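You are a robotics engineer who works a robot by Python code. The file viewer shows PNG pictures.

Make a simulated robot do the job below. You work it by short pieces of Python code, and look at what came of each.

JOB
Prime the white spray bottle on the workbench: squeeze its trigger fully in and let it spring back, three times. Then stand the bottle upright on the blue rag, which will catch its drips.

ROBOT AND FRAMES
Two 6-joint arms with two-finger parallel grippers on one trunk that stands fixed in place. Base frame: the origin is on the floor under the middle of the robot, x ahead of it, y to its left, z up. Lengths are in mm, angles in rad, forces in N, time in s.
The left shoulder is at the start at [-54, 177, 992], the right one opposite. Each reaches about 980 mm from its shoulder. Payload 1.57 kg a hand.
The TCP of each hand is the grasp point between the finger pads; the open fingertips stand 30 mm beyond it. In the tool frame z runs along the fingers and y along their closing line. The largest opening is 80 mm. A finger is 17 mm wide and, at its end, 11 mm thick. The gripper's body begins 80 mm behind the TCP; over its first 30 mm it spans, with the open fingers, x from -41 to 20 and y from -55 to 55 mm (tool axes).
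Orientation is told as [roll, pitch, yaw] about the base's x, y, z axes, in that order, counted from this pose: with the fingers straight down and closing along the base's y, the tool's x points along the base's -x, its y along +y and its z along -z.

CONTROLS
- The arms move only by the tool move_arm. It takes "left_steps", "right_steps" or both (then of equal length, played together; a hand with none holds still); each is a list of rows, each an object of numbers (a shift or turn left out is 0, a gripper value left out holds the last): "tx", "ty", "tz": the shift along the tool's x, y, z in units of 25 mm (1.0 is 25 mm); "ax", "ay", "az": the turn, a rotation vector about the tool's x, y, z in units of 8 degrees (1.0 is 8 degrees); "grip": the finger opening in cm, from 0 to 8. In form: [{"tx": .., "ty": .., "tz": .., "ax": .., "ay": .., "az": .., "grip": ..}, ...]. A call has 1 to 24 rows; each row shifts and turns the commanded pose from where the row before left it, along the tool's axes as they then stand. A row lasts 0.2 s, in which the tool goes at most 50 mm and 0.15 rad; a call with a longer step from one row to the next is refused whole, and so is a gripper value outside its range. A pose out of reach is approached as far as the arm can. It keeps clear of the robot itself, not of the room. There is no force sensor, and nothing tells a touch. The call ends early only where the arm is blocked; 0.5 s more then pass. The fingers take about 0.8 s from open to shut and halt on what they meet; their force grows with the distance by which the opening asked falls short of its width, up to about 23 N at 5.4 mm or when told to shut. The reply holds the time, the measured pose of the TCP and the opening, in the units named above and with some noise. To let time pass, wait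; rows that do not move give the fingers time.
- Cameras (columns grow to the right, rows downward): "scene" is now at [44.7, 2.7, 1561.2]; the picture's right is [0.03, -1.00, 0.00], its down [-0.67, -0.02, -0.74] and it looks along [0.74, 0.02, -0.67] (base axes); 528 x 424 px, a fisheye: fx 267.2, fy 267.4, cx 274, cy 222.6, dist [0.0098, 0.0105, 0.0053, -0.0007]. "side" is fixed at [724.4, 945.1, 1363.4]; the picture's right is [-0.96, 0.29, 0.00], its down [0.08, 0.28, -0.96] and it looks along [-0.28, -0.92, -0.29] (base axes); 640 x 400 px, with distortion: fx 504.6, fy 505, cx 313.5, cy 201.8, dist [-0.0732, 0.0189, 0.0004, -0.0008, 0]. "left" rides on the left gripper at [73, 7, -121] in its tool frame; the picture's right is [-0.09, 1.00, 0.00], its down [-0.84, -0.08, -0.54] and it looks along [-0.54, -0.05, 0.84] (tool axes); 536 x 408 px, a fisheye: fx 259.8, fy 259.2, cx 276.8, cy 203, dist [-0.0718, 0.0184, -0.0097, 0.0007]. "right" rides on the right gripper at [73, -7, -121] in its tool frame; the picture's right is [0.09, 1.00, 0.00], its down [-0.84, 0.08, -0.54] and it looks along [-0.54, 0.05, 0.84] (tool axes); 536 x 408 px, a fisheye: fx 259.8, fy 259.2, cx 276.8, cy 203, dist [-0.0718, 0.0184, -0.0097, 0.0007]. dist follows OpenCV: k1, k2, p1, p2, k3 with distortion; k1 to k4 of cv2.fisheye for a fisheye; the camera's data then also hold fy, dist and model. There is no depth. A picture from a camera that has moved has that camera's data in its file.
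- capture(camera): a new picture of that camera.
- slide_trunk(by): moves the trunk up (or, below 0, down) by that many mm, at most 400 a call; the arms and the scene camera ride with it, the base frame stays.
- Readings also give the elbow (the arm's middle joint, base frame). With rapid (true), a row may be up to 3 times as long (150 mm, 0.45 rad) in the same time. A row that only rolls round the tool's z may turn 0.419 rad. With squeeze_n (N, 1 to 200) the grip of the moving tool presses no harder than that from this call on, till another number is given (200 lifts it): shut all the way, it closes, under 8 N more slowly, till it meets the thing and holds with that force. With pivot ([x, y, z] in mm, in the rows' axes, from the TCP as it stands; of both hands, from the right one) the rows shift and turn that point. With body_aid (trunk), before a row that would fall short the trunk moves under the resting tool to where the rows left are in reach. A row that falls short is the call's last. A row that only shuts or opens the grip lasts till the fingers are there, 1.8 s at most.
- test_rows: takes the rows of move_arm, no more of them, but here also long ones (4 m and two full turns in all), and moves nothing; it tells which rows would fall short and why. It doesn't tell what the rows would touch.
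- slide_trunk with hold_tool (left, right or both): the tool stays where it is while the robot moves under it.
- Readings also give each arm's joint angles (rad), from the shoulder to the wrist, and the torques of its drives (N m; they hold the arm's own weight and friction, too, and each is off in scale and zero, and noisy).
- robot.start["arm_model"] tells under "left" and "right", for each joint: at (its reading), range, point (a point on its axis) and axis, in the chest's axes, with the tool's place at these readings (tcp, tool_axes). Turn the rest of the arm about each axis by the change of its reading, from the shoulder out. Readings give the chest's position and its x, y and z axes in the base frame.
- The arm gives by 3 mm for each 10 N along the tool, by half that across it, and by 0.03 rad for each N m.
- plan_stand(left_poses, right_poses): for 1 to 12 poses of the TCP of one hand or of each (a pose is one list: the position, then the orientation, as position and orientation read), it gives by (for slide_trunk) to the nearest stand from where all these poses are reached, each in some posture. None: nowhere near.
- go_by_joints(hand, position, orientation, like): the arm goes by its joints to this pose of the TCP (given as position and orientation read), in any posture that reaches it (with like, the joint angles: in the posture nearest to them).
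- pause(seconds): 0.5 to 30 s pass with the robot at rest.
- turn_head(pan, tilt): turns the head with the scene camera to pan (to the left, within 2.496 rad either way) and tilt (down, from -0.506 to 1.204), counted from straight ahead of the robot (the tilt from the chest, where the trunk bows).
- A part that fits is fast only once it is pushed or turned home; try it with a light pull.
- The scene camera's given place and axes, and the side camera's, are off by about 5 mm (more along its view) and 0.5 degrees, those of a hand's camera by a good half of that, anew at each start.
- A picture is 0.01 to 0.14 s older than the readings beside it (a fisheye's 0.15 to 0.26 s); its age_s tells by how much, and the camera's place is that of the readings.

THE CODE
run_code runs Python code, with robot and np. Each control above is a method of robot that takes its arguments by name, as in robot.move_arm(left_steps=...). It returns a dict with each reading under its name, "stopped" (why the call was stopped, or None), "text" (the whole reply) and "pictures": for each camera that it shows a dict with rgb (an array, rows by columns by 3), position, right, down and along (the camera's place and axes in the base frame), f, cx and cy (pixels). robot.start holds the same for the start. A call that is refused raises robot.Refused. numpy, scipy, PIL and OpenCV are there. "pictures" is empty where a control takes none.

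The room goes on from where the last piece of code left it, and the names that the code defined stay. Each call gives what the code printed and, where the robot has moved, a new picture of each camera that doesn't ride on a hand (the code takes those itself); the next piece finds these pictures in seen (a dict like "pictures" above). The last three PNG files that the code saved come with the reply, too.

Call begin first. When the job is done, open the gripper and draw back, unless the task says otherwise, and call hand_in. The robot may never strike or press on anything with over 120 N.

Request:
begin()

```text
The code runs in /workdir/runs/start0.
t: 0.0
left_position: [412.8, 14.7, 1223.0]
left_orientation: [-0.002, -0.001, -0.001]
left_width: 80.2
left_joint angles: [-0.386, 0.195, 0.0, 0.983, -0.052, 1.436, 0.389]
left_joint torques: [-0.59, -15.77, -0.32, -9.42, 0.08, 0.02, -0.02]
left_elbow: [57.2, 150.7, 1317.3]
right_position: [392.0, -267.8, 1184.4]
right_orientation: [0.0, -0.001, 0.0]
right_width: 80.2
right_joint angles: [0.232, 0.01, 0.0, 1.154, 0.033, 1.431, -0.234]
right_joint torques: [1.59, -11.72, -0.73, -10.59, -0.06, 0.02, -0.1]
right_elbow: [-1.4, -175.3, 1332.5]
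trunk travel left (down, up): [-275.0, 53.0]
chest position: [-83.7, -0.4, 996.6]
chest axes: [[0.9899, -0.0002, -0.1418], [0.0002, 1.0, 0.0], [0.1418, 0.0, 0.9899]]
head pan, tilt: [0.033, 0.74]
at 0 s; pictures: scene, side
```

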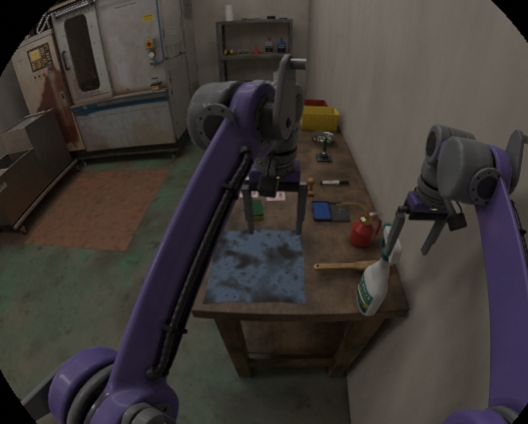

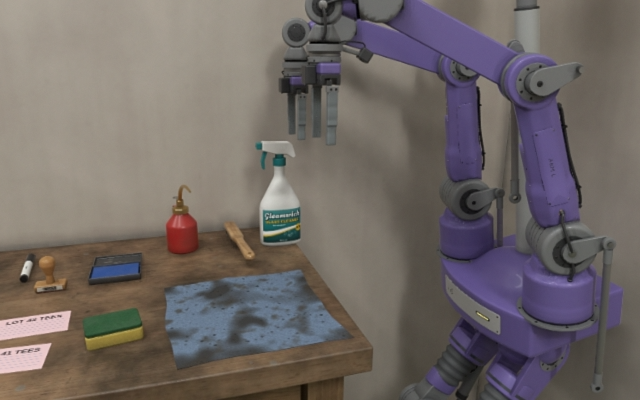

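```python
import numpy as np, cv2
from PIL import Image
print(robot.start.keys())
print(robot.start['arm_model'])
for k,v in robot.start['pictures'].items():
    print(k,{a:b for a,b in v.items() if a!='rgb'})
def save(p,name,scale=2,crop=None):
    im=p['rgb'] if isinstance(p,dict) else p
    if crop is not None:
        x0,y0,x1,y1=crop; im=im[y0:y1,x0:x1]
    im=cv2.resize(np.ascontiguousarray(im),None,fx=scale,fy=scale,interpolation=cv2.INTER_CUBIC)
    Image.fromarray(im).save(name)
S=robot.start['pictures']
save(S['side'],'a.png',5,(200,110,360,280))
save(S['scene'],'b.png',5,(290,170,450,340))
r=robot.capture(camera='right')
print(r.keys())
print({a:b for a,b in r['pictures']['right'].items() if a!='rgb'})
save(r['pictures']['right'],'c.png',2)
```

```text
dict_keys(['stopped', 'text', 't', 'left_position', 'left_orientation', 'left_width', 'left_joint angles', 'left_joint torques', 'left_elbow', 'right_position', 'right_orientation', 'right_width', 'right_joint angles', 'right_joint torques', 'right_elbow', 'trunk travel left (down, up)', 'chest position', 'chest axes', 'head pan, tilt', 'pictures', 'arm_model'])
{'left': {'at': [-0.38607, 0.19583, 0.0, 0.98227, -0.05288, 1.43676, 0.38868], 'range': [[-2.25147, 2.25147], [-0.90757, 1.46608], [0.0, 0.0], [0.48869, 2.9147], [-2.86234, 2.86234], [-2.00713, 2.00713], [-3.00197, 3.00197]], 'point': [[30.0, 176.6, -161.9], [30.0, 176.6, 0.0], [48.6, 169.0, 101.0], [91.8, 151.4, 336.6], [335.9, 52.2, 512.5], [428.6, 14.6, 512.5], [437.9, 14.4, 448.2]], 'axis': [[0.0, 0.0, 1.0], [0.0, 0.0, 0.0], [0.0, 0.0, 0.0], [0.0, 0.0, 0.0], [-0.9264, 0.3765, 0.0], [0.376, 0.9251, 0.0528], [-0.1434, 0.0018, 0.9897]], 'slides': [False, False, False, False, False, False, False], 'tcp': [460.1, 14.2, 294.8], 'tool_axes': [[-0.9897, 0.0007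, -0.1434], [0.0009, 1.0, -0.0017], [0.1434, -0.0018, -0.9897]]}, 'right': {'at': [0.23178, 0.01082, 0.0, 1.15384, 0.03299, 1.43204, -0.23405], 'range': [[-2.25147, 2.25147], [-0.90757, 1.46608], [0.0, 0.0], [0.48869, 2.9147], [-2.86234, 2.86234], [-2.00713, 2.00713], [-3.00197, 3.00197]], 'point': [[30.0, -176.6, -161.9], [30.0, -176.6, 0.0], [31.1, -176.8, 103.0], [33.6, -177.4, 343.2], [315.5, -244.0, 471.5], [412.9, -267.0, 471.5], [422.1, -267.0, 407.2]], 'axis': [[0.0, 0.0, -1.0], [0.0, 0.0, 0.0], [0.0, 0.0, 0.0], [0.0, 0.0, 0.0], [0.9733, -0.2298, 0.0], [0.2297, 0.9727, 0.0329], [0.1422, -0.0001, -0.9899]], 'slides': [False, False, False, False, False, False, False], 'tcp': [444.1, -267.0, 253.7], 'tool_axes': [[-0.9899, 0.0002, -0.1422], [0.0002, 1.0, 0.0], [0.1422, -0.0001, -0.9899]]}}
scene {'position': array([  44.7,    2.7, 1561.2]), 'right': array([ 0.0322, -0.9995,  0.    ]), 'down': array([-0.6745, -0.0217, -0.7379]), 'along': array([ 0.7376,  0.0237, -0.6749]), 'f': 267.2, 'cx': 274.0, 'cy': 222.6, 'fy': 267.4, 'dist': array([ 0.0098,  0.0105,  0.0053, -0.0007]), 'model': 'fisheye', 'age_s': 0.212}
right {'position': array([ 318.1, -273.1, 1305.3]), 'right': array([-9.100e-02,  9.959e-01, -1.000e-04]), 'down': array([0.8372, 0.0766, 0.5416]), 'along': array([ 0.5393,  0.0493, -0.8407]), 'f': 259.8, 'cx': 276.8, 'cy': 203.0, 'fy': 259.2, 'dist': array([-0.0718,  0.0184, -0.0097,  0.0007]), 'model': 'fisheye', 'age_s': 0.197}
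left {'position': array([ 340.9,   21.1, 1343.4]), 'right': array([ 0.0921,  0.9958, -0.0019]), 'down': array([ 0.8357, -0.0763,  0.5439]), 'along': array([ 0.5414, -0.0517, -0.8391]), 'f': 259.8, 'cx': 276.8, 'cy': 203.0, 'fy': 259.2, 'dist': array([-0.0718,  0.0184, -0.0097,  0.0007]), 'model': 'fisheye', 'age_s': 0.205}
side {'position': array([ 724.4,  945.1, 1363.4]), 'right': array([-0.9556,  0.2947,  0.    ]), 'down': array([ 0.0849,  0.2753, -0.9576]), 'along': array([-0.2822, -0.9151, -0.2881]), 'f': 504.6, 'cx': 313.5, 'cy': 201.8, 'fy': 505.0, 'dist': array([-0.0732,  0.0189,  0.0004, -0.0008,  0.    ]), 'model': 'radial', 'age_s': 0.097}
dict_keys(['stopped', 'text', 'taken', 'pictures'])
{'position': array([ 318.1, -273.1, 1305.3]), 'right': array([-9.100e-02,  9.959e-01, -1.000e-04]), 'down': array([0.8372, 0.0766, 0.5416]), 'along': array([ 0.5393,  0.0493, -0.8407]), 'f': 259.8, 'cx': 276.8, 'cy': 203.0, 'fy': 259.2, 'dist': array([-0.0718,  0.0184, -0.0097,  0.0007]), 'model': 'fisheye', 'age_s': 0.197}
at 0 s; pictures: a.png, b.png, c.png
```

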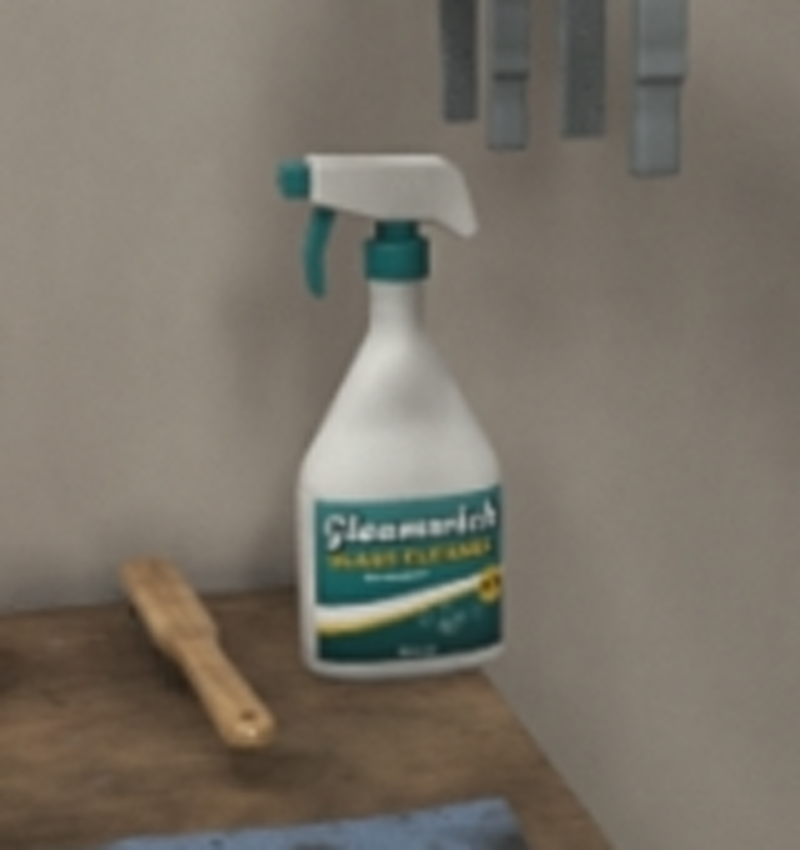

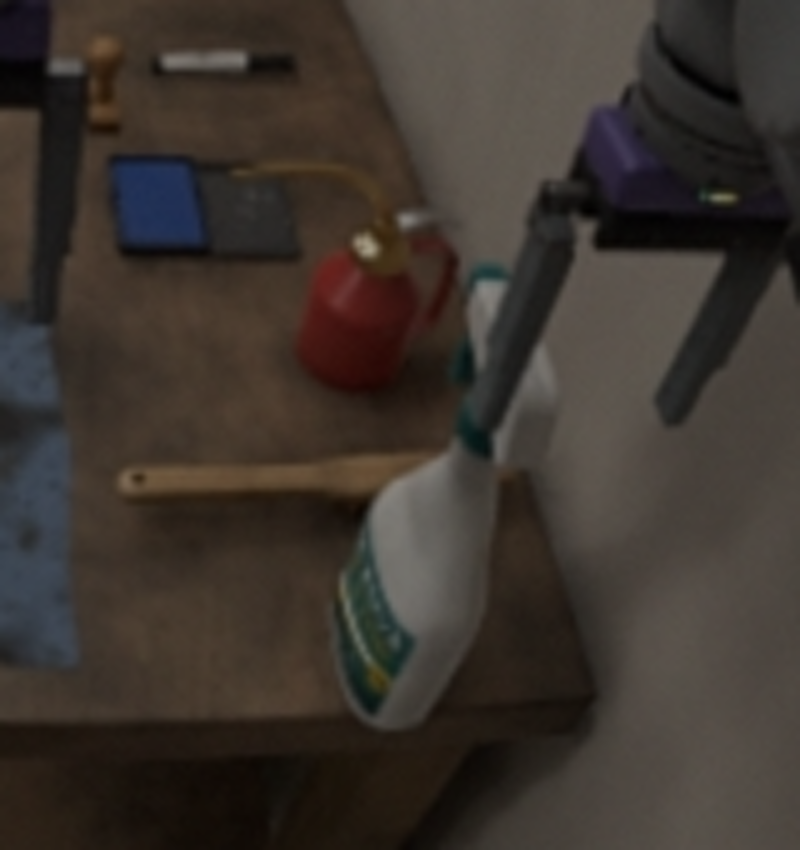

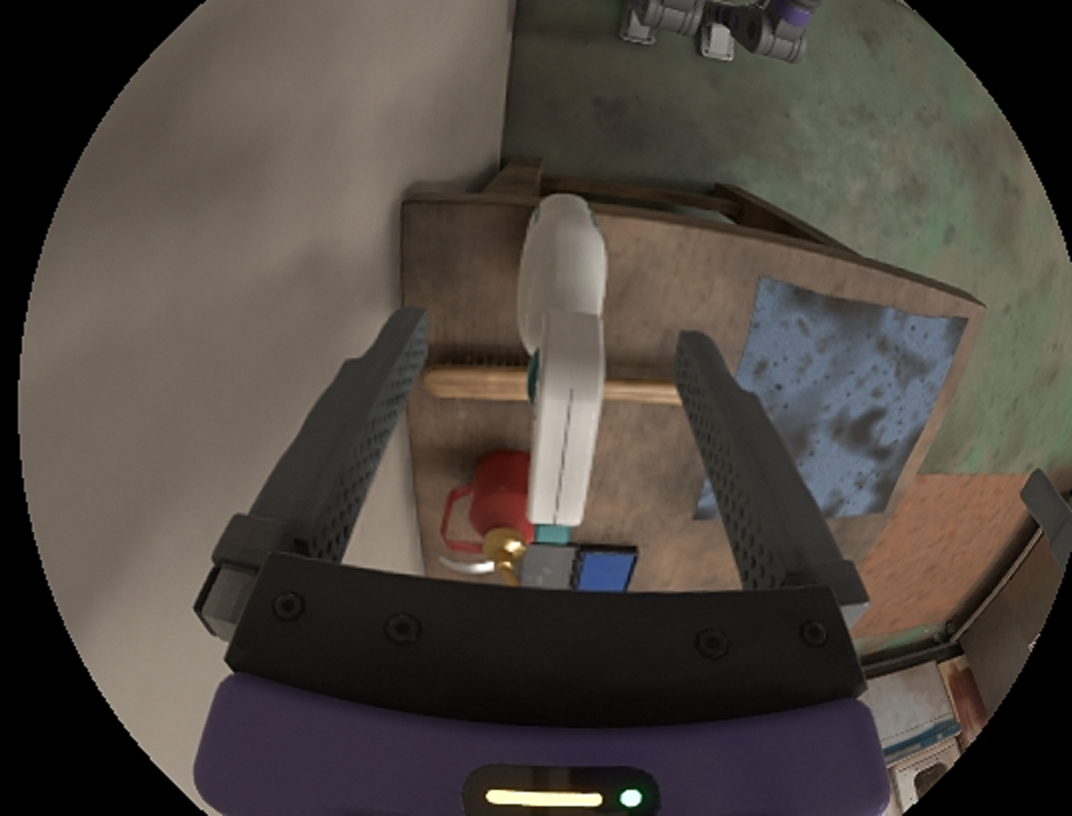

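```python
from scipy.spatial.transform import Rotation as Rot
def ray(p,u,v):
    K=np.array([[p['f'],0,p['cx']],[0,p.get('fy',p['f']),p['cy']],[0,0,1.]])
    pt=np.array([[[u,v]]],float)
    if p['model']=='fisheye':
        xd=(u-p['cx'])/p['f']; yd=(v-p['cy'])/p['fy']; rd=np.hypot(xd,yd)
        k=p['dist']; th=rd
        for i in range(30):
            f=th*(1+k[0]*th**2+k[1]*th**4+k[2]*th**6+k[3]*th**8)-rd
            df=1+3*k[0]*th**2+5*k[1]*th**4+7*k[2]*th**6+9*k[3]*th**8
            th-=f/df
        d=np.array([np.sin(th)*xd/max(rd,1e-9),np.sin(th)*yd/max(rd,1e-9),np.cos(th)])
    else:
        x,y=cv2.undistortPoints(pt,K,np.array(p['dist']))[0,0]; d=np.array([x,y,1.])
    w=d[0]*p['right']+d[1]*p['down']+d[2]*p['along']
    return np.array(p['position'],float),w/np.linalg.norm(w)
def proj(p,X):
    X=np.atleast_2d(np.array(X,float))-p['position']
    c=np.stack([X@p['right'],X@p['down'],X@p['along']],1)
    k=p['dist']
    if p['model']=='fisheye':
        r=np.hypot(c[:,0],c[:,1]); th=np.arctan2(r,c[:,2])
        rd=th*(1+k[0]*th**2+k[1]*th**4+k[2]*th**6+k[3]*th**8)
        return np.stack([p['cx']+p['f']*rd*c[:,0]/r,p['cy']+p['fy']*rd*c[:,1]/r],1)
    K=np.array([[p['f'],0,p['cx']],[0,p['fy'],p['cy']],[0,0,1.]])
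    return cv2.projectPoints(c,np.zeros(3),np.zeros(3),K,np.array(k))[0][:,0]
def tri(*obs):
    A=np.zeros((3,3));b=np.zeros(3);rs=[]
    for p,u,v in obs:
        o,d=ray(p,u,v);M=np.eye(3)-np.outer(d,d);A+=M;b+=M@o;rs.append((o,M))
    X=np.linalg.solve(A,b)
    return X.round(1),[round(float(np.linalg.norm(M@(X-o))),1) for o,M in rs]
def onplane(p,u,v,ax,val):
    o,d=ray(p,u,v);t=(val-o[ax])/d[ax];return (o+t*d).round(1)
R0=r['pictures']['right']
sd=S['side'];sc=S['scene']
def sdp(x,y): return (sd,200+(x+.5)/5-.5,110+(y+.5)/5-.5)
def scp(x,y): return (sc,290+(x+.5)/5-.5,170+(y+.5)/5-.5)
def rp(x,y): return (R0,(x+.5)/2-.5,(y+.5)/2-.5)
print('nozzle top front',tri(sdp(282,162),scp(487,266),rp(552,542)))
print('head front top',tri(sdp(308,156),scp(487,281),rp(555,524)))
print('tail',tri(sdp(474,235),scp(522,468),rp(572,313)))
print('brush hole',tri(sdp(250,716),scp(138,479)))
print('rag near right',tri((sd,301,270),(sc,305.5,303),rp(760,278)))
print('rag near left',tri((sd,351,337),(sc,205,303),rp(967,319)))
print('rag far right',tri((sd,164,286),(sc,301,231),rp(694,519)))
print('table near left',tri((sd,372,346),(sc,193,310),rp(985,304)))
print('table near right',tri((sc,408.5,309),rp(402,202)))
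save(S['left'],'a.png',2)
save(S['side'],'b.png',2)
save(S['scene'],'c.png',2)
```

```text
nozzle top front (array([ 499.1, -257.1, 1147.9]), [1.9, 3.8, 5.4])
head front top (array([ 486.6, -255.2, 1149.5]), [2.8, 5.0, 6.6])
tail (array([ 403.1, -258.5, 1109.1]), [1.8, 5.3, 4.7])
brush hole (array([ 550.9, -112.4,  924. ]), [1.1, 1.1])
rag near right (array([438.7, -75.3, 883.1]), [1.4, 4.0, 4.5])
rag near left (array([427.7, 220.8, 882.4]), [4.5, 3.0, 6.6])
rag far right (array([739.1, -70.4, 884.9]), [4.1, 3.2, 6.7])
table near left (array([402. , 253.3, 879. ]), [4.0, 2.8, 6.1])
table near right (array([ 395.2, -384. ,  906.7]), [3.9, 3.9])
at 0 s; pictures: a.png, b.png, c.png
```

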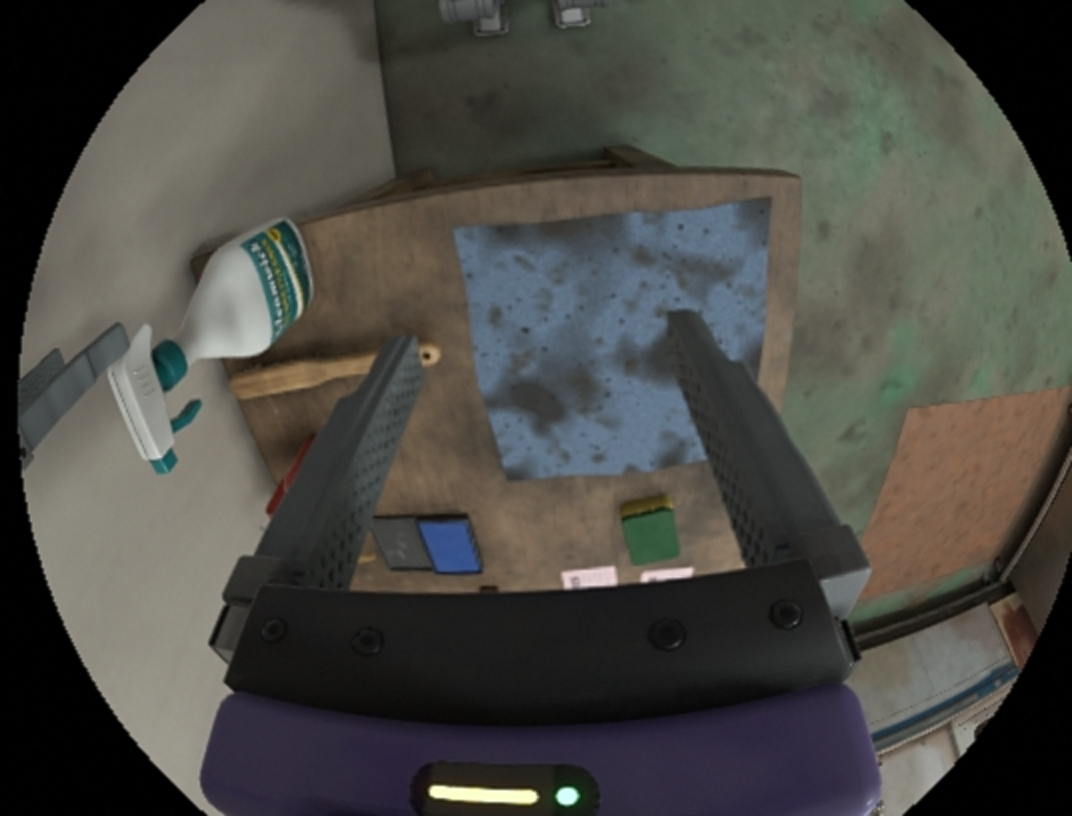

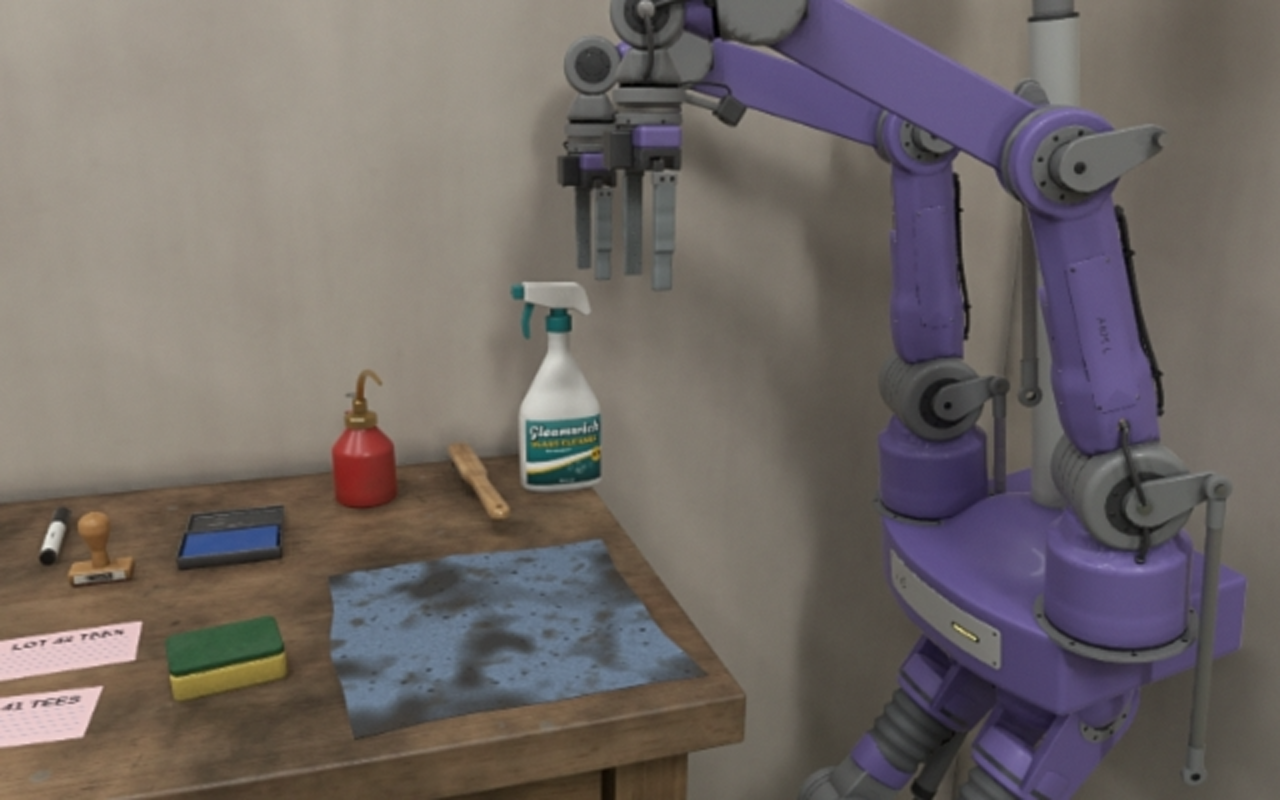

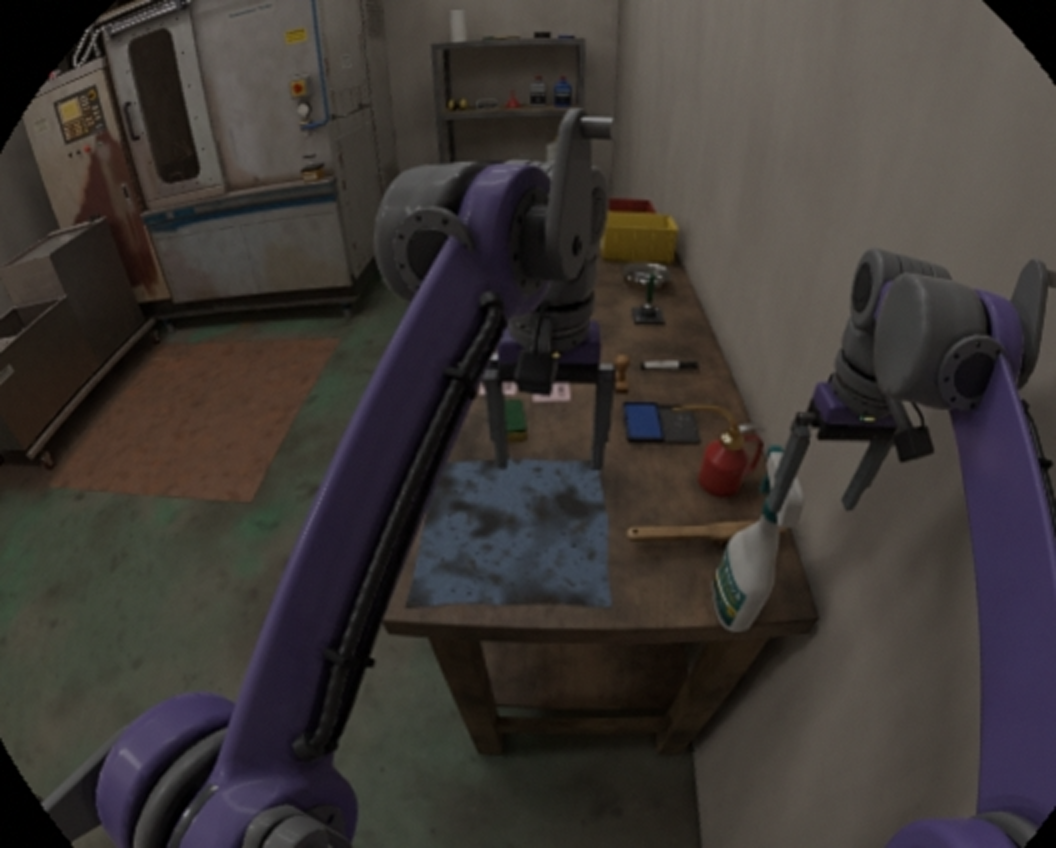

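```python
print('wall/floor',onplane(*rp(503,140),2,0),onplane(*rp(513,20),2,0),onplane(sc,696/2,800/2,2,0))
print('table right corner',onplane(*rp(402,202),2,882),onplane(sc,408.5,309,2,882))
RZ=np.diag([-1.,1,-1])
def o2R(o): return Rot.from_euler('xyz',o).as_matrix()@RZ
def R2o(R): return Rot.from_matrix(R@RZ).as_euler('xyz')
def mkR(z,x):
    z=np.array(z,float);z/=np.linalg.norm(z);x=np.array(x,float);x-=z*(x@z);x/=np.linalg.norm(x)
    return np.stack([x,np.cross(z,x),z],1)
last=dict(robot.start)
cmd={h:(np.array(last[h+'_position']),o2R(last[h+'_orientation'])) for h in('left','right')}
def rows_between(p0,R0_,p1,R1,step=25,astep=0.1,n=None,grip=None):
    rv=Rot.from_matrix(R0_.T@R1).as_rotvec()
    if n is None: n=max(1,int(np.ceil(max(np.linalg.norm(p1-p0)/step,np.linalg.norm(rv)/astep))))
    rows=[];R=R0_.copy();dR=Rot.from_rotvec(rv/n).as_matrix()
    for i in range(n):
        t=R.T@((p1-p0)/n)/25;a=np.degrees(rv/n)/8
        row=dict(tx=float(t[0]),ty=float(t[1]),tz=float(t[2]),ax=float(a[0]),ay=float(a[1]),az=float(a[2]))
        if grip is not None: row['grip']=grip
        rows.append(row);R=R@dR
    return rows
def show(r):
    for h in('left','right'):
        print(h,r[h+'_position'],r[h+'_orientation'],'w',r[h+'_width'],'q',r[h+'_joint angles'],'tq',r[h+'_joint torques'])
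    print('t',r['t'],'stopped',r['stopped'],'chest',r['chest position'])
def go(h,p=None,R=None,step=25,astep=0.1,grip=None,n=None,quiet=False,**kw):
    global last
    p0,R0_=cmd[h]
    p=p0 if p is None else np.array(p,float);R=R0_ if R is None else R
    rows=rows_between(p0,R0_,p,R,step,astep,n,grip)
    for i in range(0,len(rows),24):
        last=robot.move_arm(**{h+'_steps':rows[i:i+24]},**kw)
        if last['stopped']:
            print('STOPPED',last['text']);cmd[h]=(np.array(last[h+'_position']),o2R(last[h+'_orientation']));return last
    cmd[h]=(p,R)
    if not quiet: show(last)
    return last
def test(h,p,R):
    rows=rows_between(*cmd[h],np.array(p,float),R,step=45,astep=0.14)
    print(robot.test_rows(**{h+'_steps':rows})['text'])
def cap(c): return robot.capture(camera=c)['pictures'][c]
RL=mkR([0,-1,0],[0,0,1])
def Rfw(deg,yaw=0):
    a=np.radians(deg);return Rot.from_euler('z',yaw,degrees=True).as_matrix()@mkR([np.cos(a),0,-np.sin(a)],[0,0,1])
print(R2o(RL),R2o(Rfw(30)))
test('left',[455,-120,1100],RL)
test('left',[455,-257,1095],RL)
for d in(15,30,45):
    test('right',[435,-257,970],Rfw(d))
    test('right',[435-100*np.cos(np.radians(d)),-257,970+100*np.sin(np.radians(d))],Rfw(d))
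    print(robot.plan_stand(right_poses=[[435,-257,970,*R2o(Rfw(d))],[560,60,970,*R2o(Rfw(d))]],left_poses=[[455,-257,1095,*R2o(RL)]])['text'])
```

```text
wall/floor [ 390.  -392.6    0. ] [  56.7 -396.7    0. ] [ 304.3 -400.7    0. ]
table right corner [ 397.4 -394.1  882. ] [ 410.8 -395.4  882. ]
solution.py:74: UserWarning: Gimbal lock detected. Setting third angle to zero since it is not possible to uniquely determine all angles.
[-1.57079633  1.57079633  0.        ] [0.         1.04719755 3.14159265]
every row is in reach
every row is in reach
right hand would fall short: row 22, 23 (row 22: joint 6 at its end (1 is at the shoulder); short by 8.0 mm and 0.122 rad; another posture of the arm reaches the last pose; with body_aid the robot looks for a place from which the rows are in reach)
right hand would fall short: row 22, 23 (row 22: joint 6 at its end (1 is at the shoulder); short by 8.0 mm and 0.122 rad; another posture of the arm reaches the last pose; with body_aid the robot looks for a place from which the rows are in reach)
by: 0.0
right hand would fall short: row 22, 23 (row 22: joint 6 at its end (1 is at the shoulder); short by 10.0 mm and 0.14 rad; another posture of the arm reaches the last pose; with body_aid the robot looks for a place from which the rows are in reach)
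right hand would fall short: row 21, 22, 23 (row 21: joint 6 at its end (1 is at the shoulder); short by 3.0 mm and 0.052 rad; another posture of the arm reaches the last pose; with body_aid the robot looks for a place from which the rows are in reach)
by: 0.0
right hand would fall short: row 22, 23 (row 22: joint 6 at its end (1 is at the shoulder); short by 10.0 mm and 0.14 rad; another posture of the arm reaches the last pose; with body_aid the robot looks for a place from which the rows are in reach)
right hand would fall short: row 21, 22, 23 (row 21: joint 6 at its end (1 is at the shoulder); short by 3.0 mm and 0.07 rad; another posture of the arm reaches the last pose; with body_aid the robot looks for a place from which the rows are in reach)
by: 0.0
at 0 s; pictures: scene, side
```

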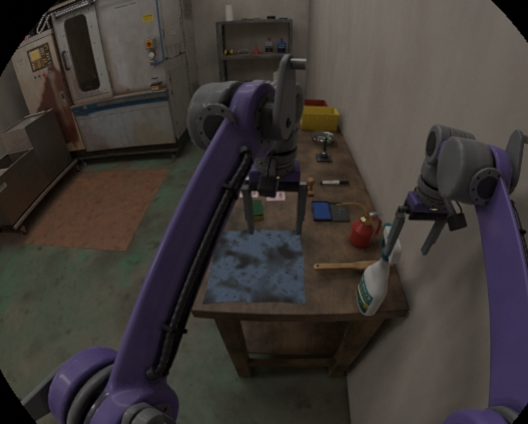

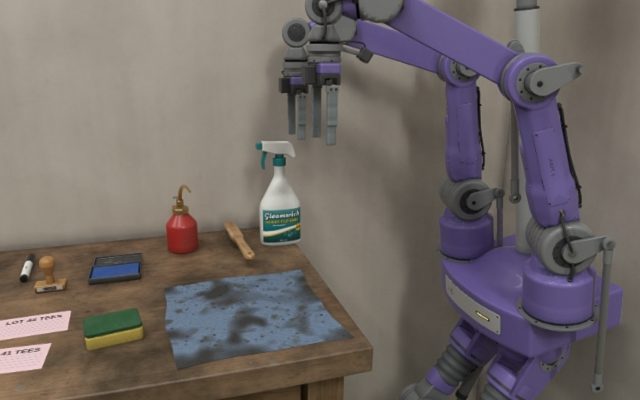

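```python
import warnings; warnings.filterwarnings('ignore')
def Rfw(deg,yaw=0):
    a=np.radians(deg);return Rot.from_euler('z',yaw,degrees=True).as_matrix()@mkR([np.cos(a),0,-np.sin(a)],[-np.sin(a),0,-np.cos(a)])
for d in(20,30,45,55):
    print(d)
    test('right',[435,-257,970],Rfw(d))
    test('right',[435-100*np.cos(np.radians(d)),-257,970+100*np.sin(np.radians(d))],Rfw(d))
    test('right',[330,-257,990],Rfw(d))
    test('right',[570,60,970],Rfw(d,20))
```

```text
20
every row is in reach
every row is in reach
every row is in reach
every row is in reach
30
every row is in reach
every row is in reach
every row is in reach
right hand would fall short: row 8 (row 8: the arm would meet the other arm; short by 34.0 mm and 0.087 rad; another posture of the arm reaches the last pose; with body_aid the robot looks for a place from which the rows are in reach)
45
every row is in reach
every row is in reach
every row is in reach
right hand would fall short: row 7, 8, 9, 10 (row 7: the arm would meet the other arm; short by 24.0 mm and 0.052 rad; another posture of the arm reaches the last pose; with body_aid the robot looks for a place from which the rows are in reach)
55
every row is in reach
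every row is in reach
every row is in reach
right hand would fall short: row 7, 8, 9, 10 (row 7: the arm would meet the other arm; short by 33.0 mm and 0.052 rad; another posture of the arm reaches the last pose; with body_aid the robot looks for a place from which the rows are in reach)
at 0 s; pictures: scene, side
```

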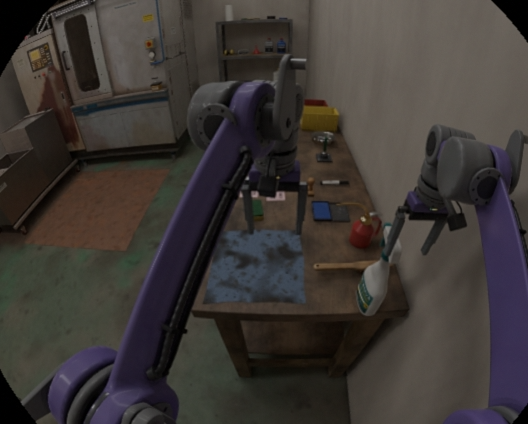

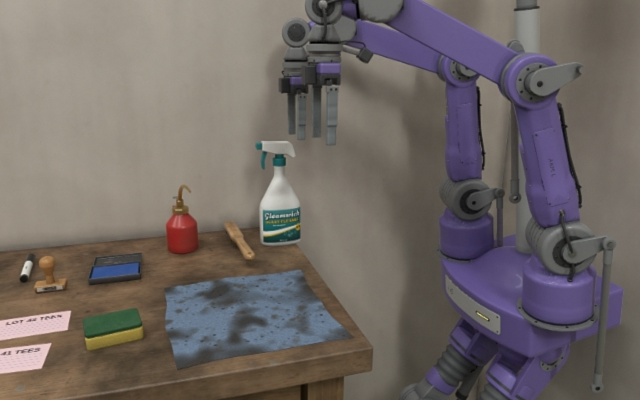

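```python
go('right',[392,-262,1215])
R1=cap('right')
go('right',[320,-257,1200])
R2=cap('right')
save(R1,'a.png',2);save(R2,'b.png',2)
test('right',[320,-257,1010],Rfw(25))
```

```text
left [412.8, 14.6, 1223.0] [-0.002, -0.001, -0.001] w 80.2 q [-0.386, 0.195, 0.0, 0.983, -0.052, 1.436, 0.389] tq [-0.54, -16.49, 0.06, -9.68, -0.03, -0.06, -0.01]
right [391.1, -262.5, 1216.2] [0.0, -0.001, 0.0] w 80.2 q [0.222, 0.038, 0.0, 1.042, 0.031, 1.431, -0.223] tq [1.38, -11.64, -0.75, -10.09, -0.03, 0.0, -0.05]
t 0.9 stopped None chest [-83.7, -0.4, 996.5]
left [412.5, 14.7, 1223.1] [-0.002, -0.001, -0.001] w 80.2 q [-0.386, 0.195, 0.0, 0.983, -0.052, 1.436, 0.389] tq [-0.75, -16.98, -0.3, -9.24, -0.05, -0.07, -0.01]
right [319.8, -253.7, 1198.4] [0.0, -0.003, 0.0] w 80.2 q [0.244, -0.192, 0.0, 1.117, 0.035, 1.431, -0.246] tq [1.72, -7.47, -0.82, -10.91, -0.09, 0.07, -0.11]
t 2.0 stopped None chest [-83.9, -0.4, 996.5]
every row is in reach
at 2 s; pictures: scene, side, a.png, b.png
```

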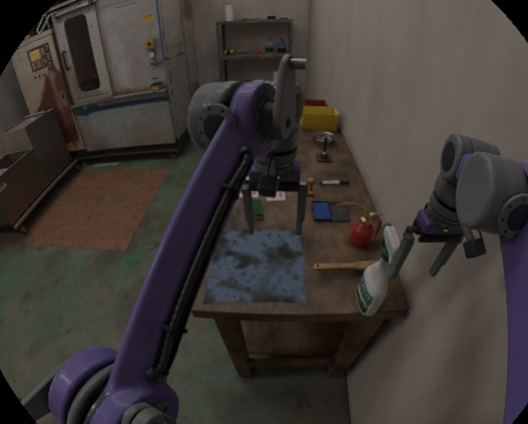

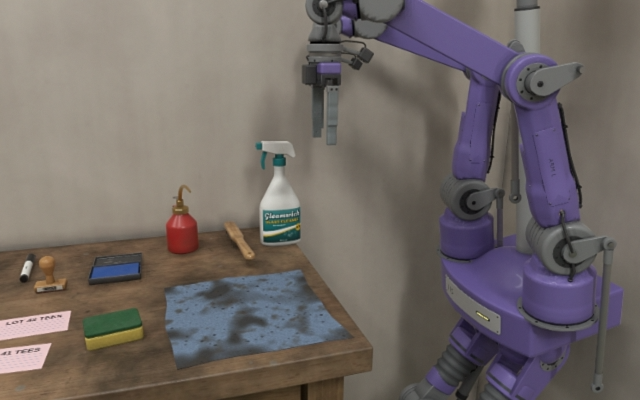

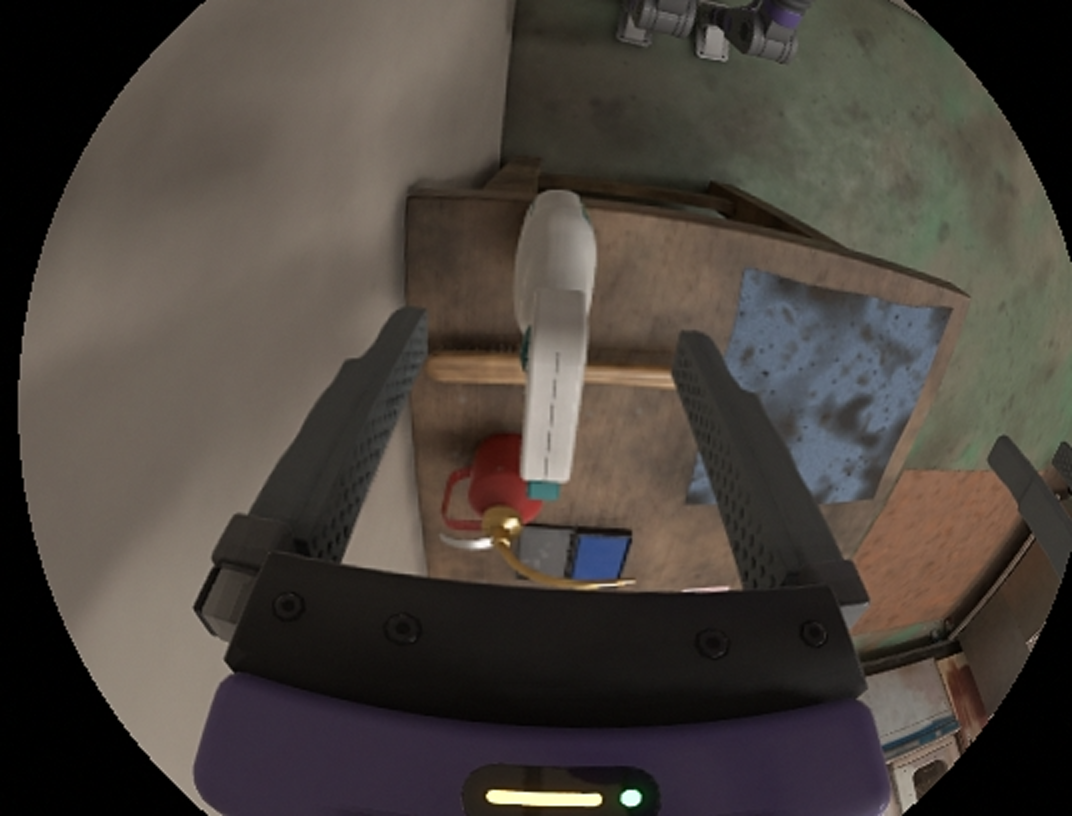

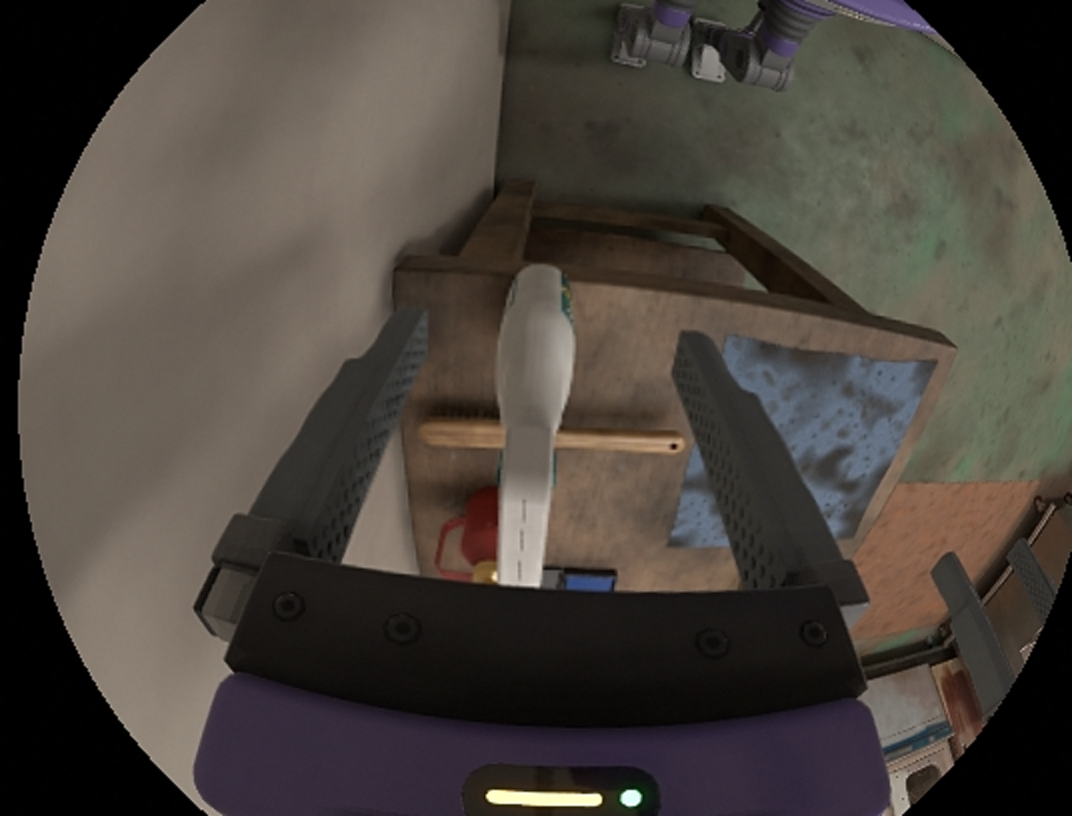

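```python
go('right',[320,-257,1010],Rfw(25),step=20,astep=0.08)
last=robot.pause(seconds=0.5);show(last)
R3=cap('right')
test('left',[455,-100,1100],RL)
save(R3,'a.png',2)
```

```text
left [413.0, 14.6, 1223.0] [-0.002, -0.001, -0.001] w 80.2 q [-0.386, 0.195, 0.0, 0.983, -0.052, 1.436, 0.389] tq [-0.48, -15.77, -0.1, -9.77, -0.02, 0.07, -0.13]
right [320.7, -254.8, 1012.6] [0.004, -1.136, 0.0] w 80.2 q [0.463, -0.663, 0.0, 2.011, 0.981, 0.541, -1.049] tq [0.53, -0.3, -0.81, -10.61, 0.23, -0.41, -0.04]
t 5.4 stopped None chest [-83.6, -0.5, 996.6]
left [412.9, 14.7, 1223.0] [-0.002, -0.001, -0.001] w 80.2 q [-0.386, 0.195, 0.0, 0.983, -0.052, 1.436, 0.389] tq [-0.58, -16.36, -0.25, -9.7, -0.03, 0.12, -0.08]
right [320.3, -254.3, 1012.4] [0.004, -1.135, -0.002] w 80.2 q [0.463, -0.665, 0.0, 2.009, 0.976, 0.543, -1.044] tq [1.17, 0.17, -0.79, -10.81, 0.23, -0.47, -0.04]
t 5.9 stopped None chest [-83.7, -0.4, 996.6]
every row is in reach
at 6 s; pictures: scene, side, a.png
```

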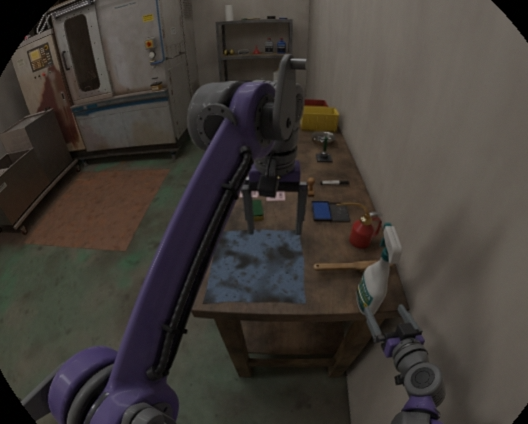

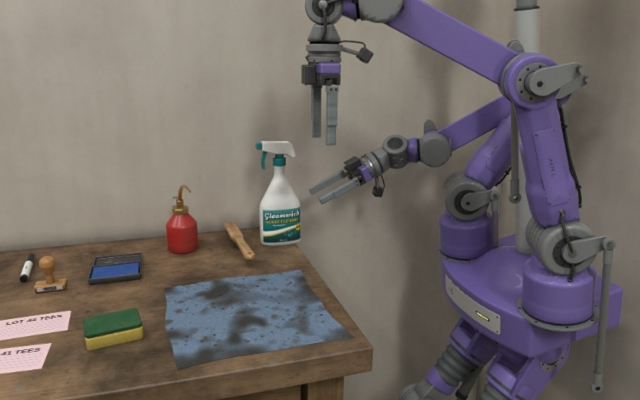

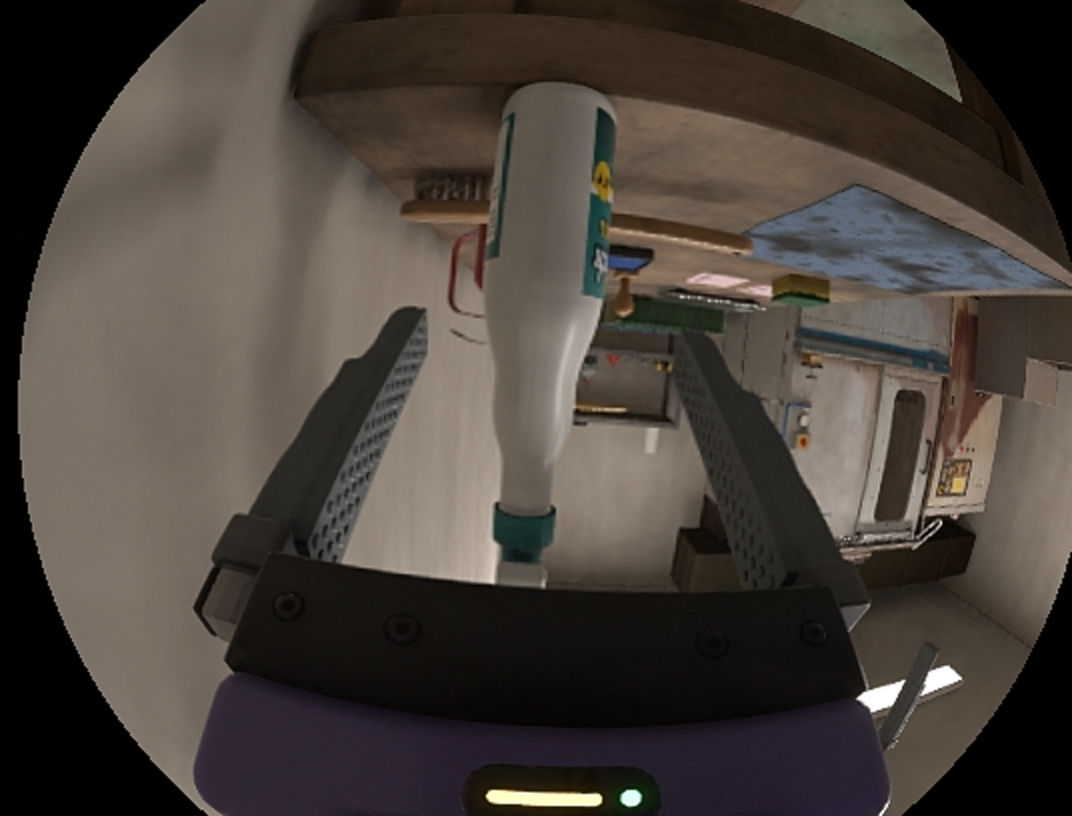

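```python
go('left',[455,-100,1100],RL,step=20,astep=0.1)
last=robot.pause(seconds=0.5);show(last)
L1=cap('left')
print({a:b for a,b in L1.items() if a!='rgb'})
save(L1,'a.png',2)
```

```text
left [454.9, -101.3, 1100.6] [2.557, 1.563, -2.159] w 80.2 q [-0.117, 0.332, 0.0, 2.053, 1.576, 1.457, 1.431] tq [-0.75, -18.06, -0.66, -8.92, 1.03, 0.29, -0.01]
right [320.5, -254.4, 1012.4] [0.004, -1.135, -0.002] w 80.2 q [0.461, -0.665, 0.0, 2.009, 0.974, 0.543, -1.042] tq [1.07, 0.37, -0.82, -10.5, 0.37, -0.46, -0.09]
t 10.6 stopped None chest [-83.7, -0.4, 996.6]
left [455.0, -101.3, 1100.7] [2.568, 1.567, -2.146] w 80.2 q [-0.117, 0.33, 0.0, 2.051, 1.573, 1.456, 1.429] tq [-0.33, -18.98, -0.34, -9.33, 0.96, 0.16, -0.07]
right [320.5, -254.4, 1012.4] [0.004, -1.135, -0.002] w 80.2 q [0.461, -0.665, 0.0, 2.009, 0.974, 0.543, -1.042] tq [1.18, 0.27, -0.79, -10.58, 0.34, -0.5, -0.07]
t 11.1 stopped None chest [-83.7, -0.4, 996.6]
{'position': array([ 448.7,   20.6, 1174.1]), 'right': array([-0.9959,  0.0026, -0.09  ]), 'down': array([ 0.0772,  0.5402, -0.838 ]), 'along': array([ 0.0464, -0.8415, -0.5383]), 'f': 259.8, 'cx': 276.8, 'cy': 203.0, 'fy': 259.2, 'dist': array([-0.0718,  0.0184, -0.0097,  0.0007]), 'model': 'fisheye', 'age_s': 0.193}
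at 11 s; pictures: scene, side, a.png
```

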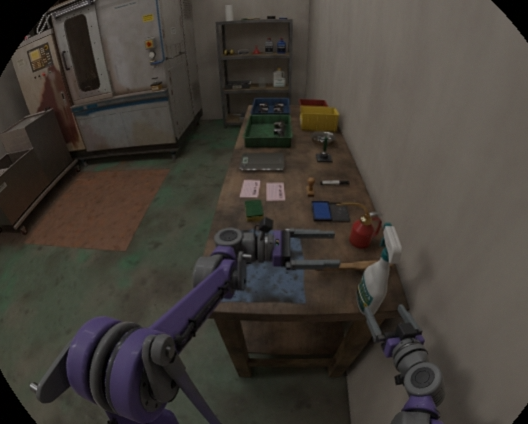

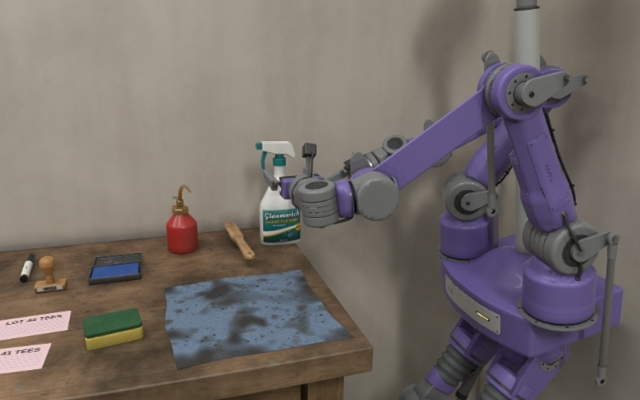

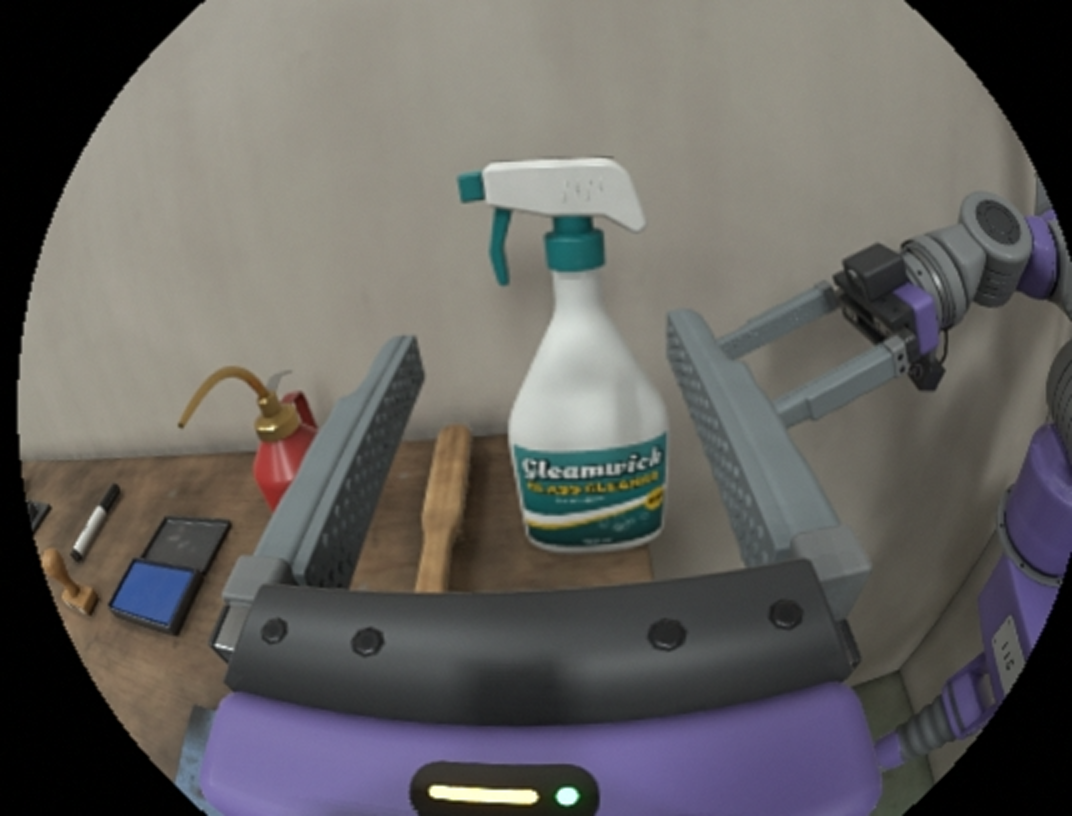

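```python
go('left',[455,-180,1070],RL,step=20)
last=robot.pause(seconds=0.5)
L2=cap('left')
save(L2,'a.png',2)
save(L2,'b.png',6,(190,20,370,170))
save(L1,'c.png',6,(190,50,370,200))
```

```text
left [456.6, -181.1, 1070.9] [2.71, 1.567, -2.005] w 80.2 q [-0.269, 0.426, 0.0, 2.115, 1.574, 1.304, 1.429] tq [-0.36, -20.12, -0.52, -8.86, 0.91, 0.05, -0.09]
right [320.6, -254.5, 1012.3] [0.004, -1.135, -0.002] w 80.2 q [0.461, -0.665, 0.0, 2.009, 0.974, 0.543, -1.042] tq [1.44, 0.6, -0.81, -10.29, 0.45, -0.38, -0.12]
t 12.4 stopped None chest [-83.6, -0.6, 996.6]
at 13 s; pictures: scene, side, a.png, b.png, c.png
```

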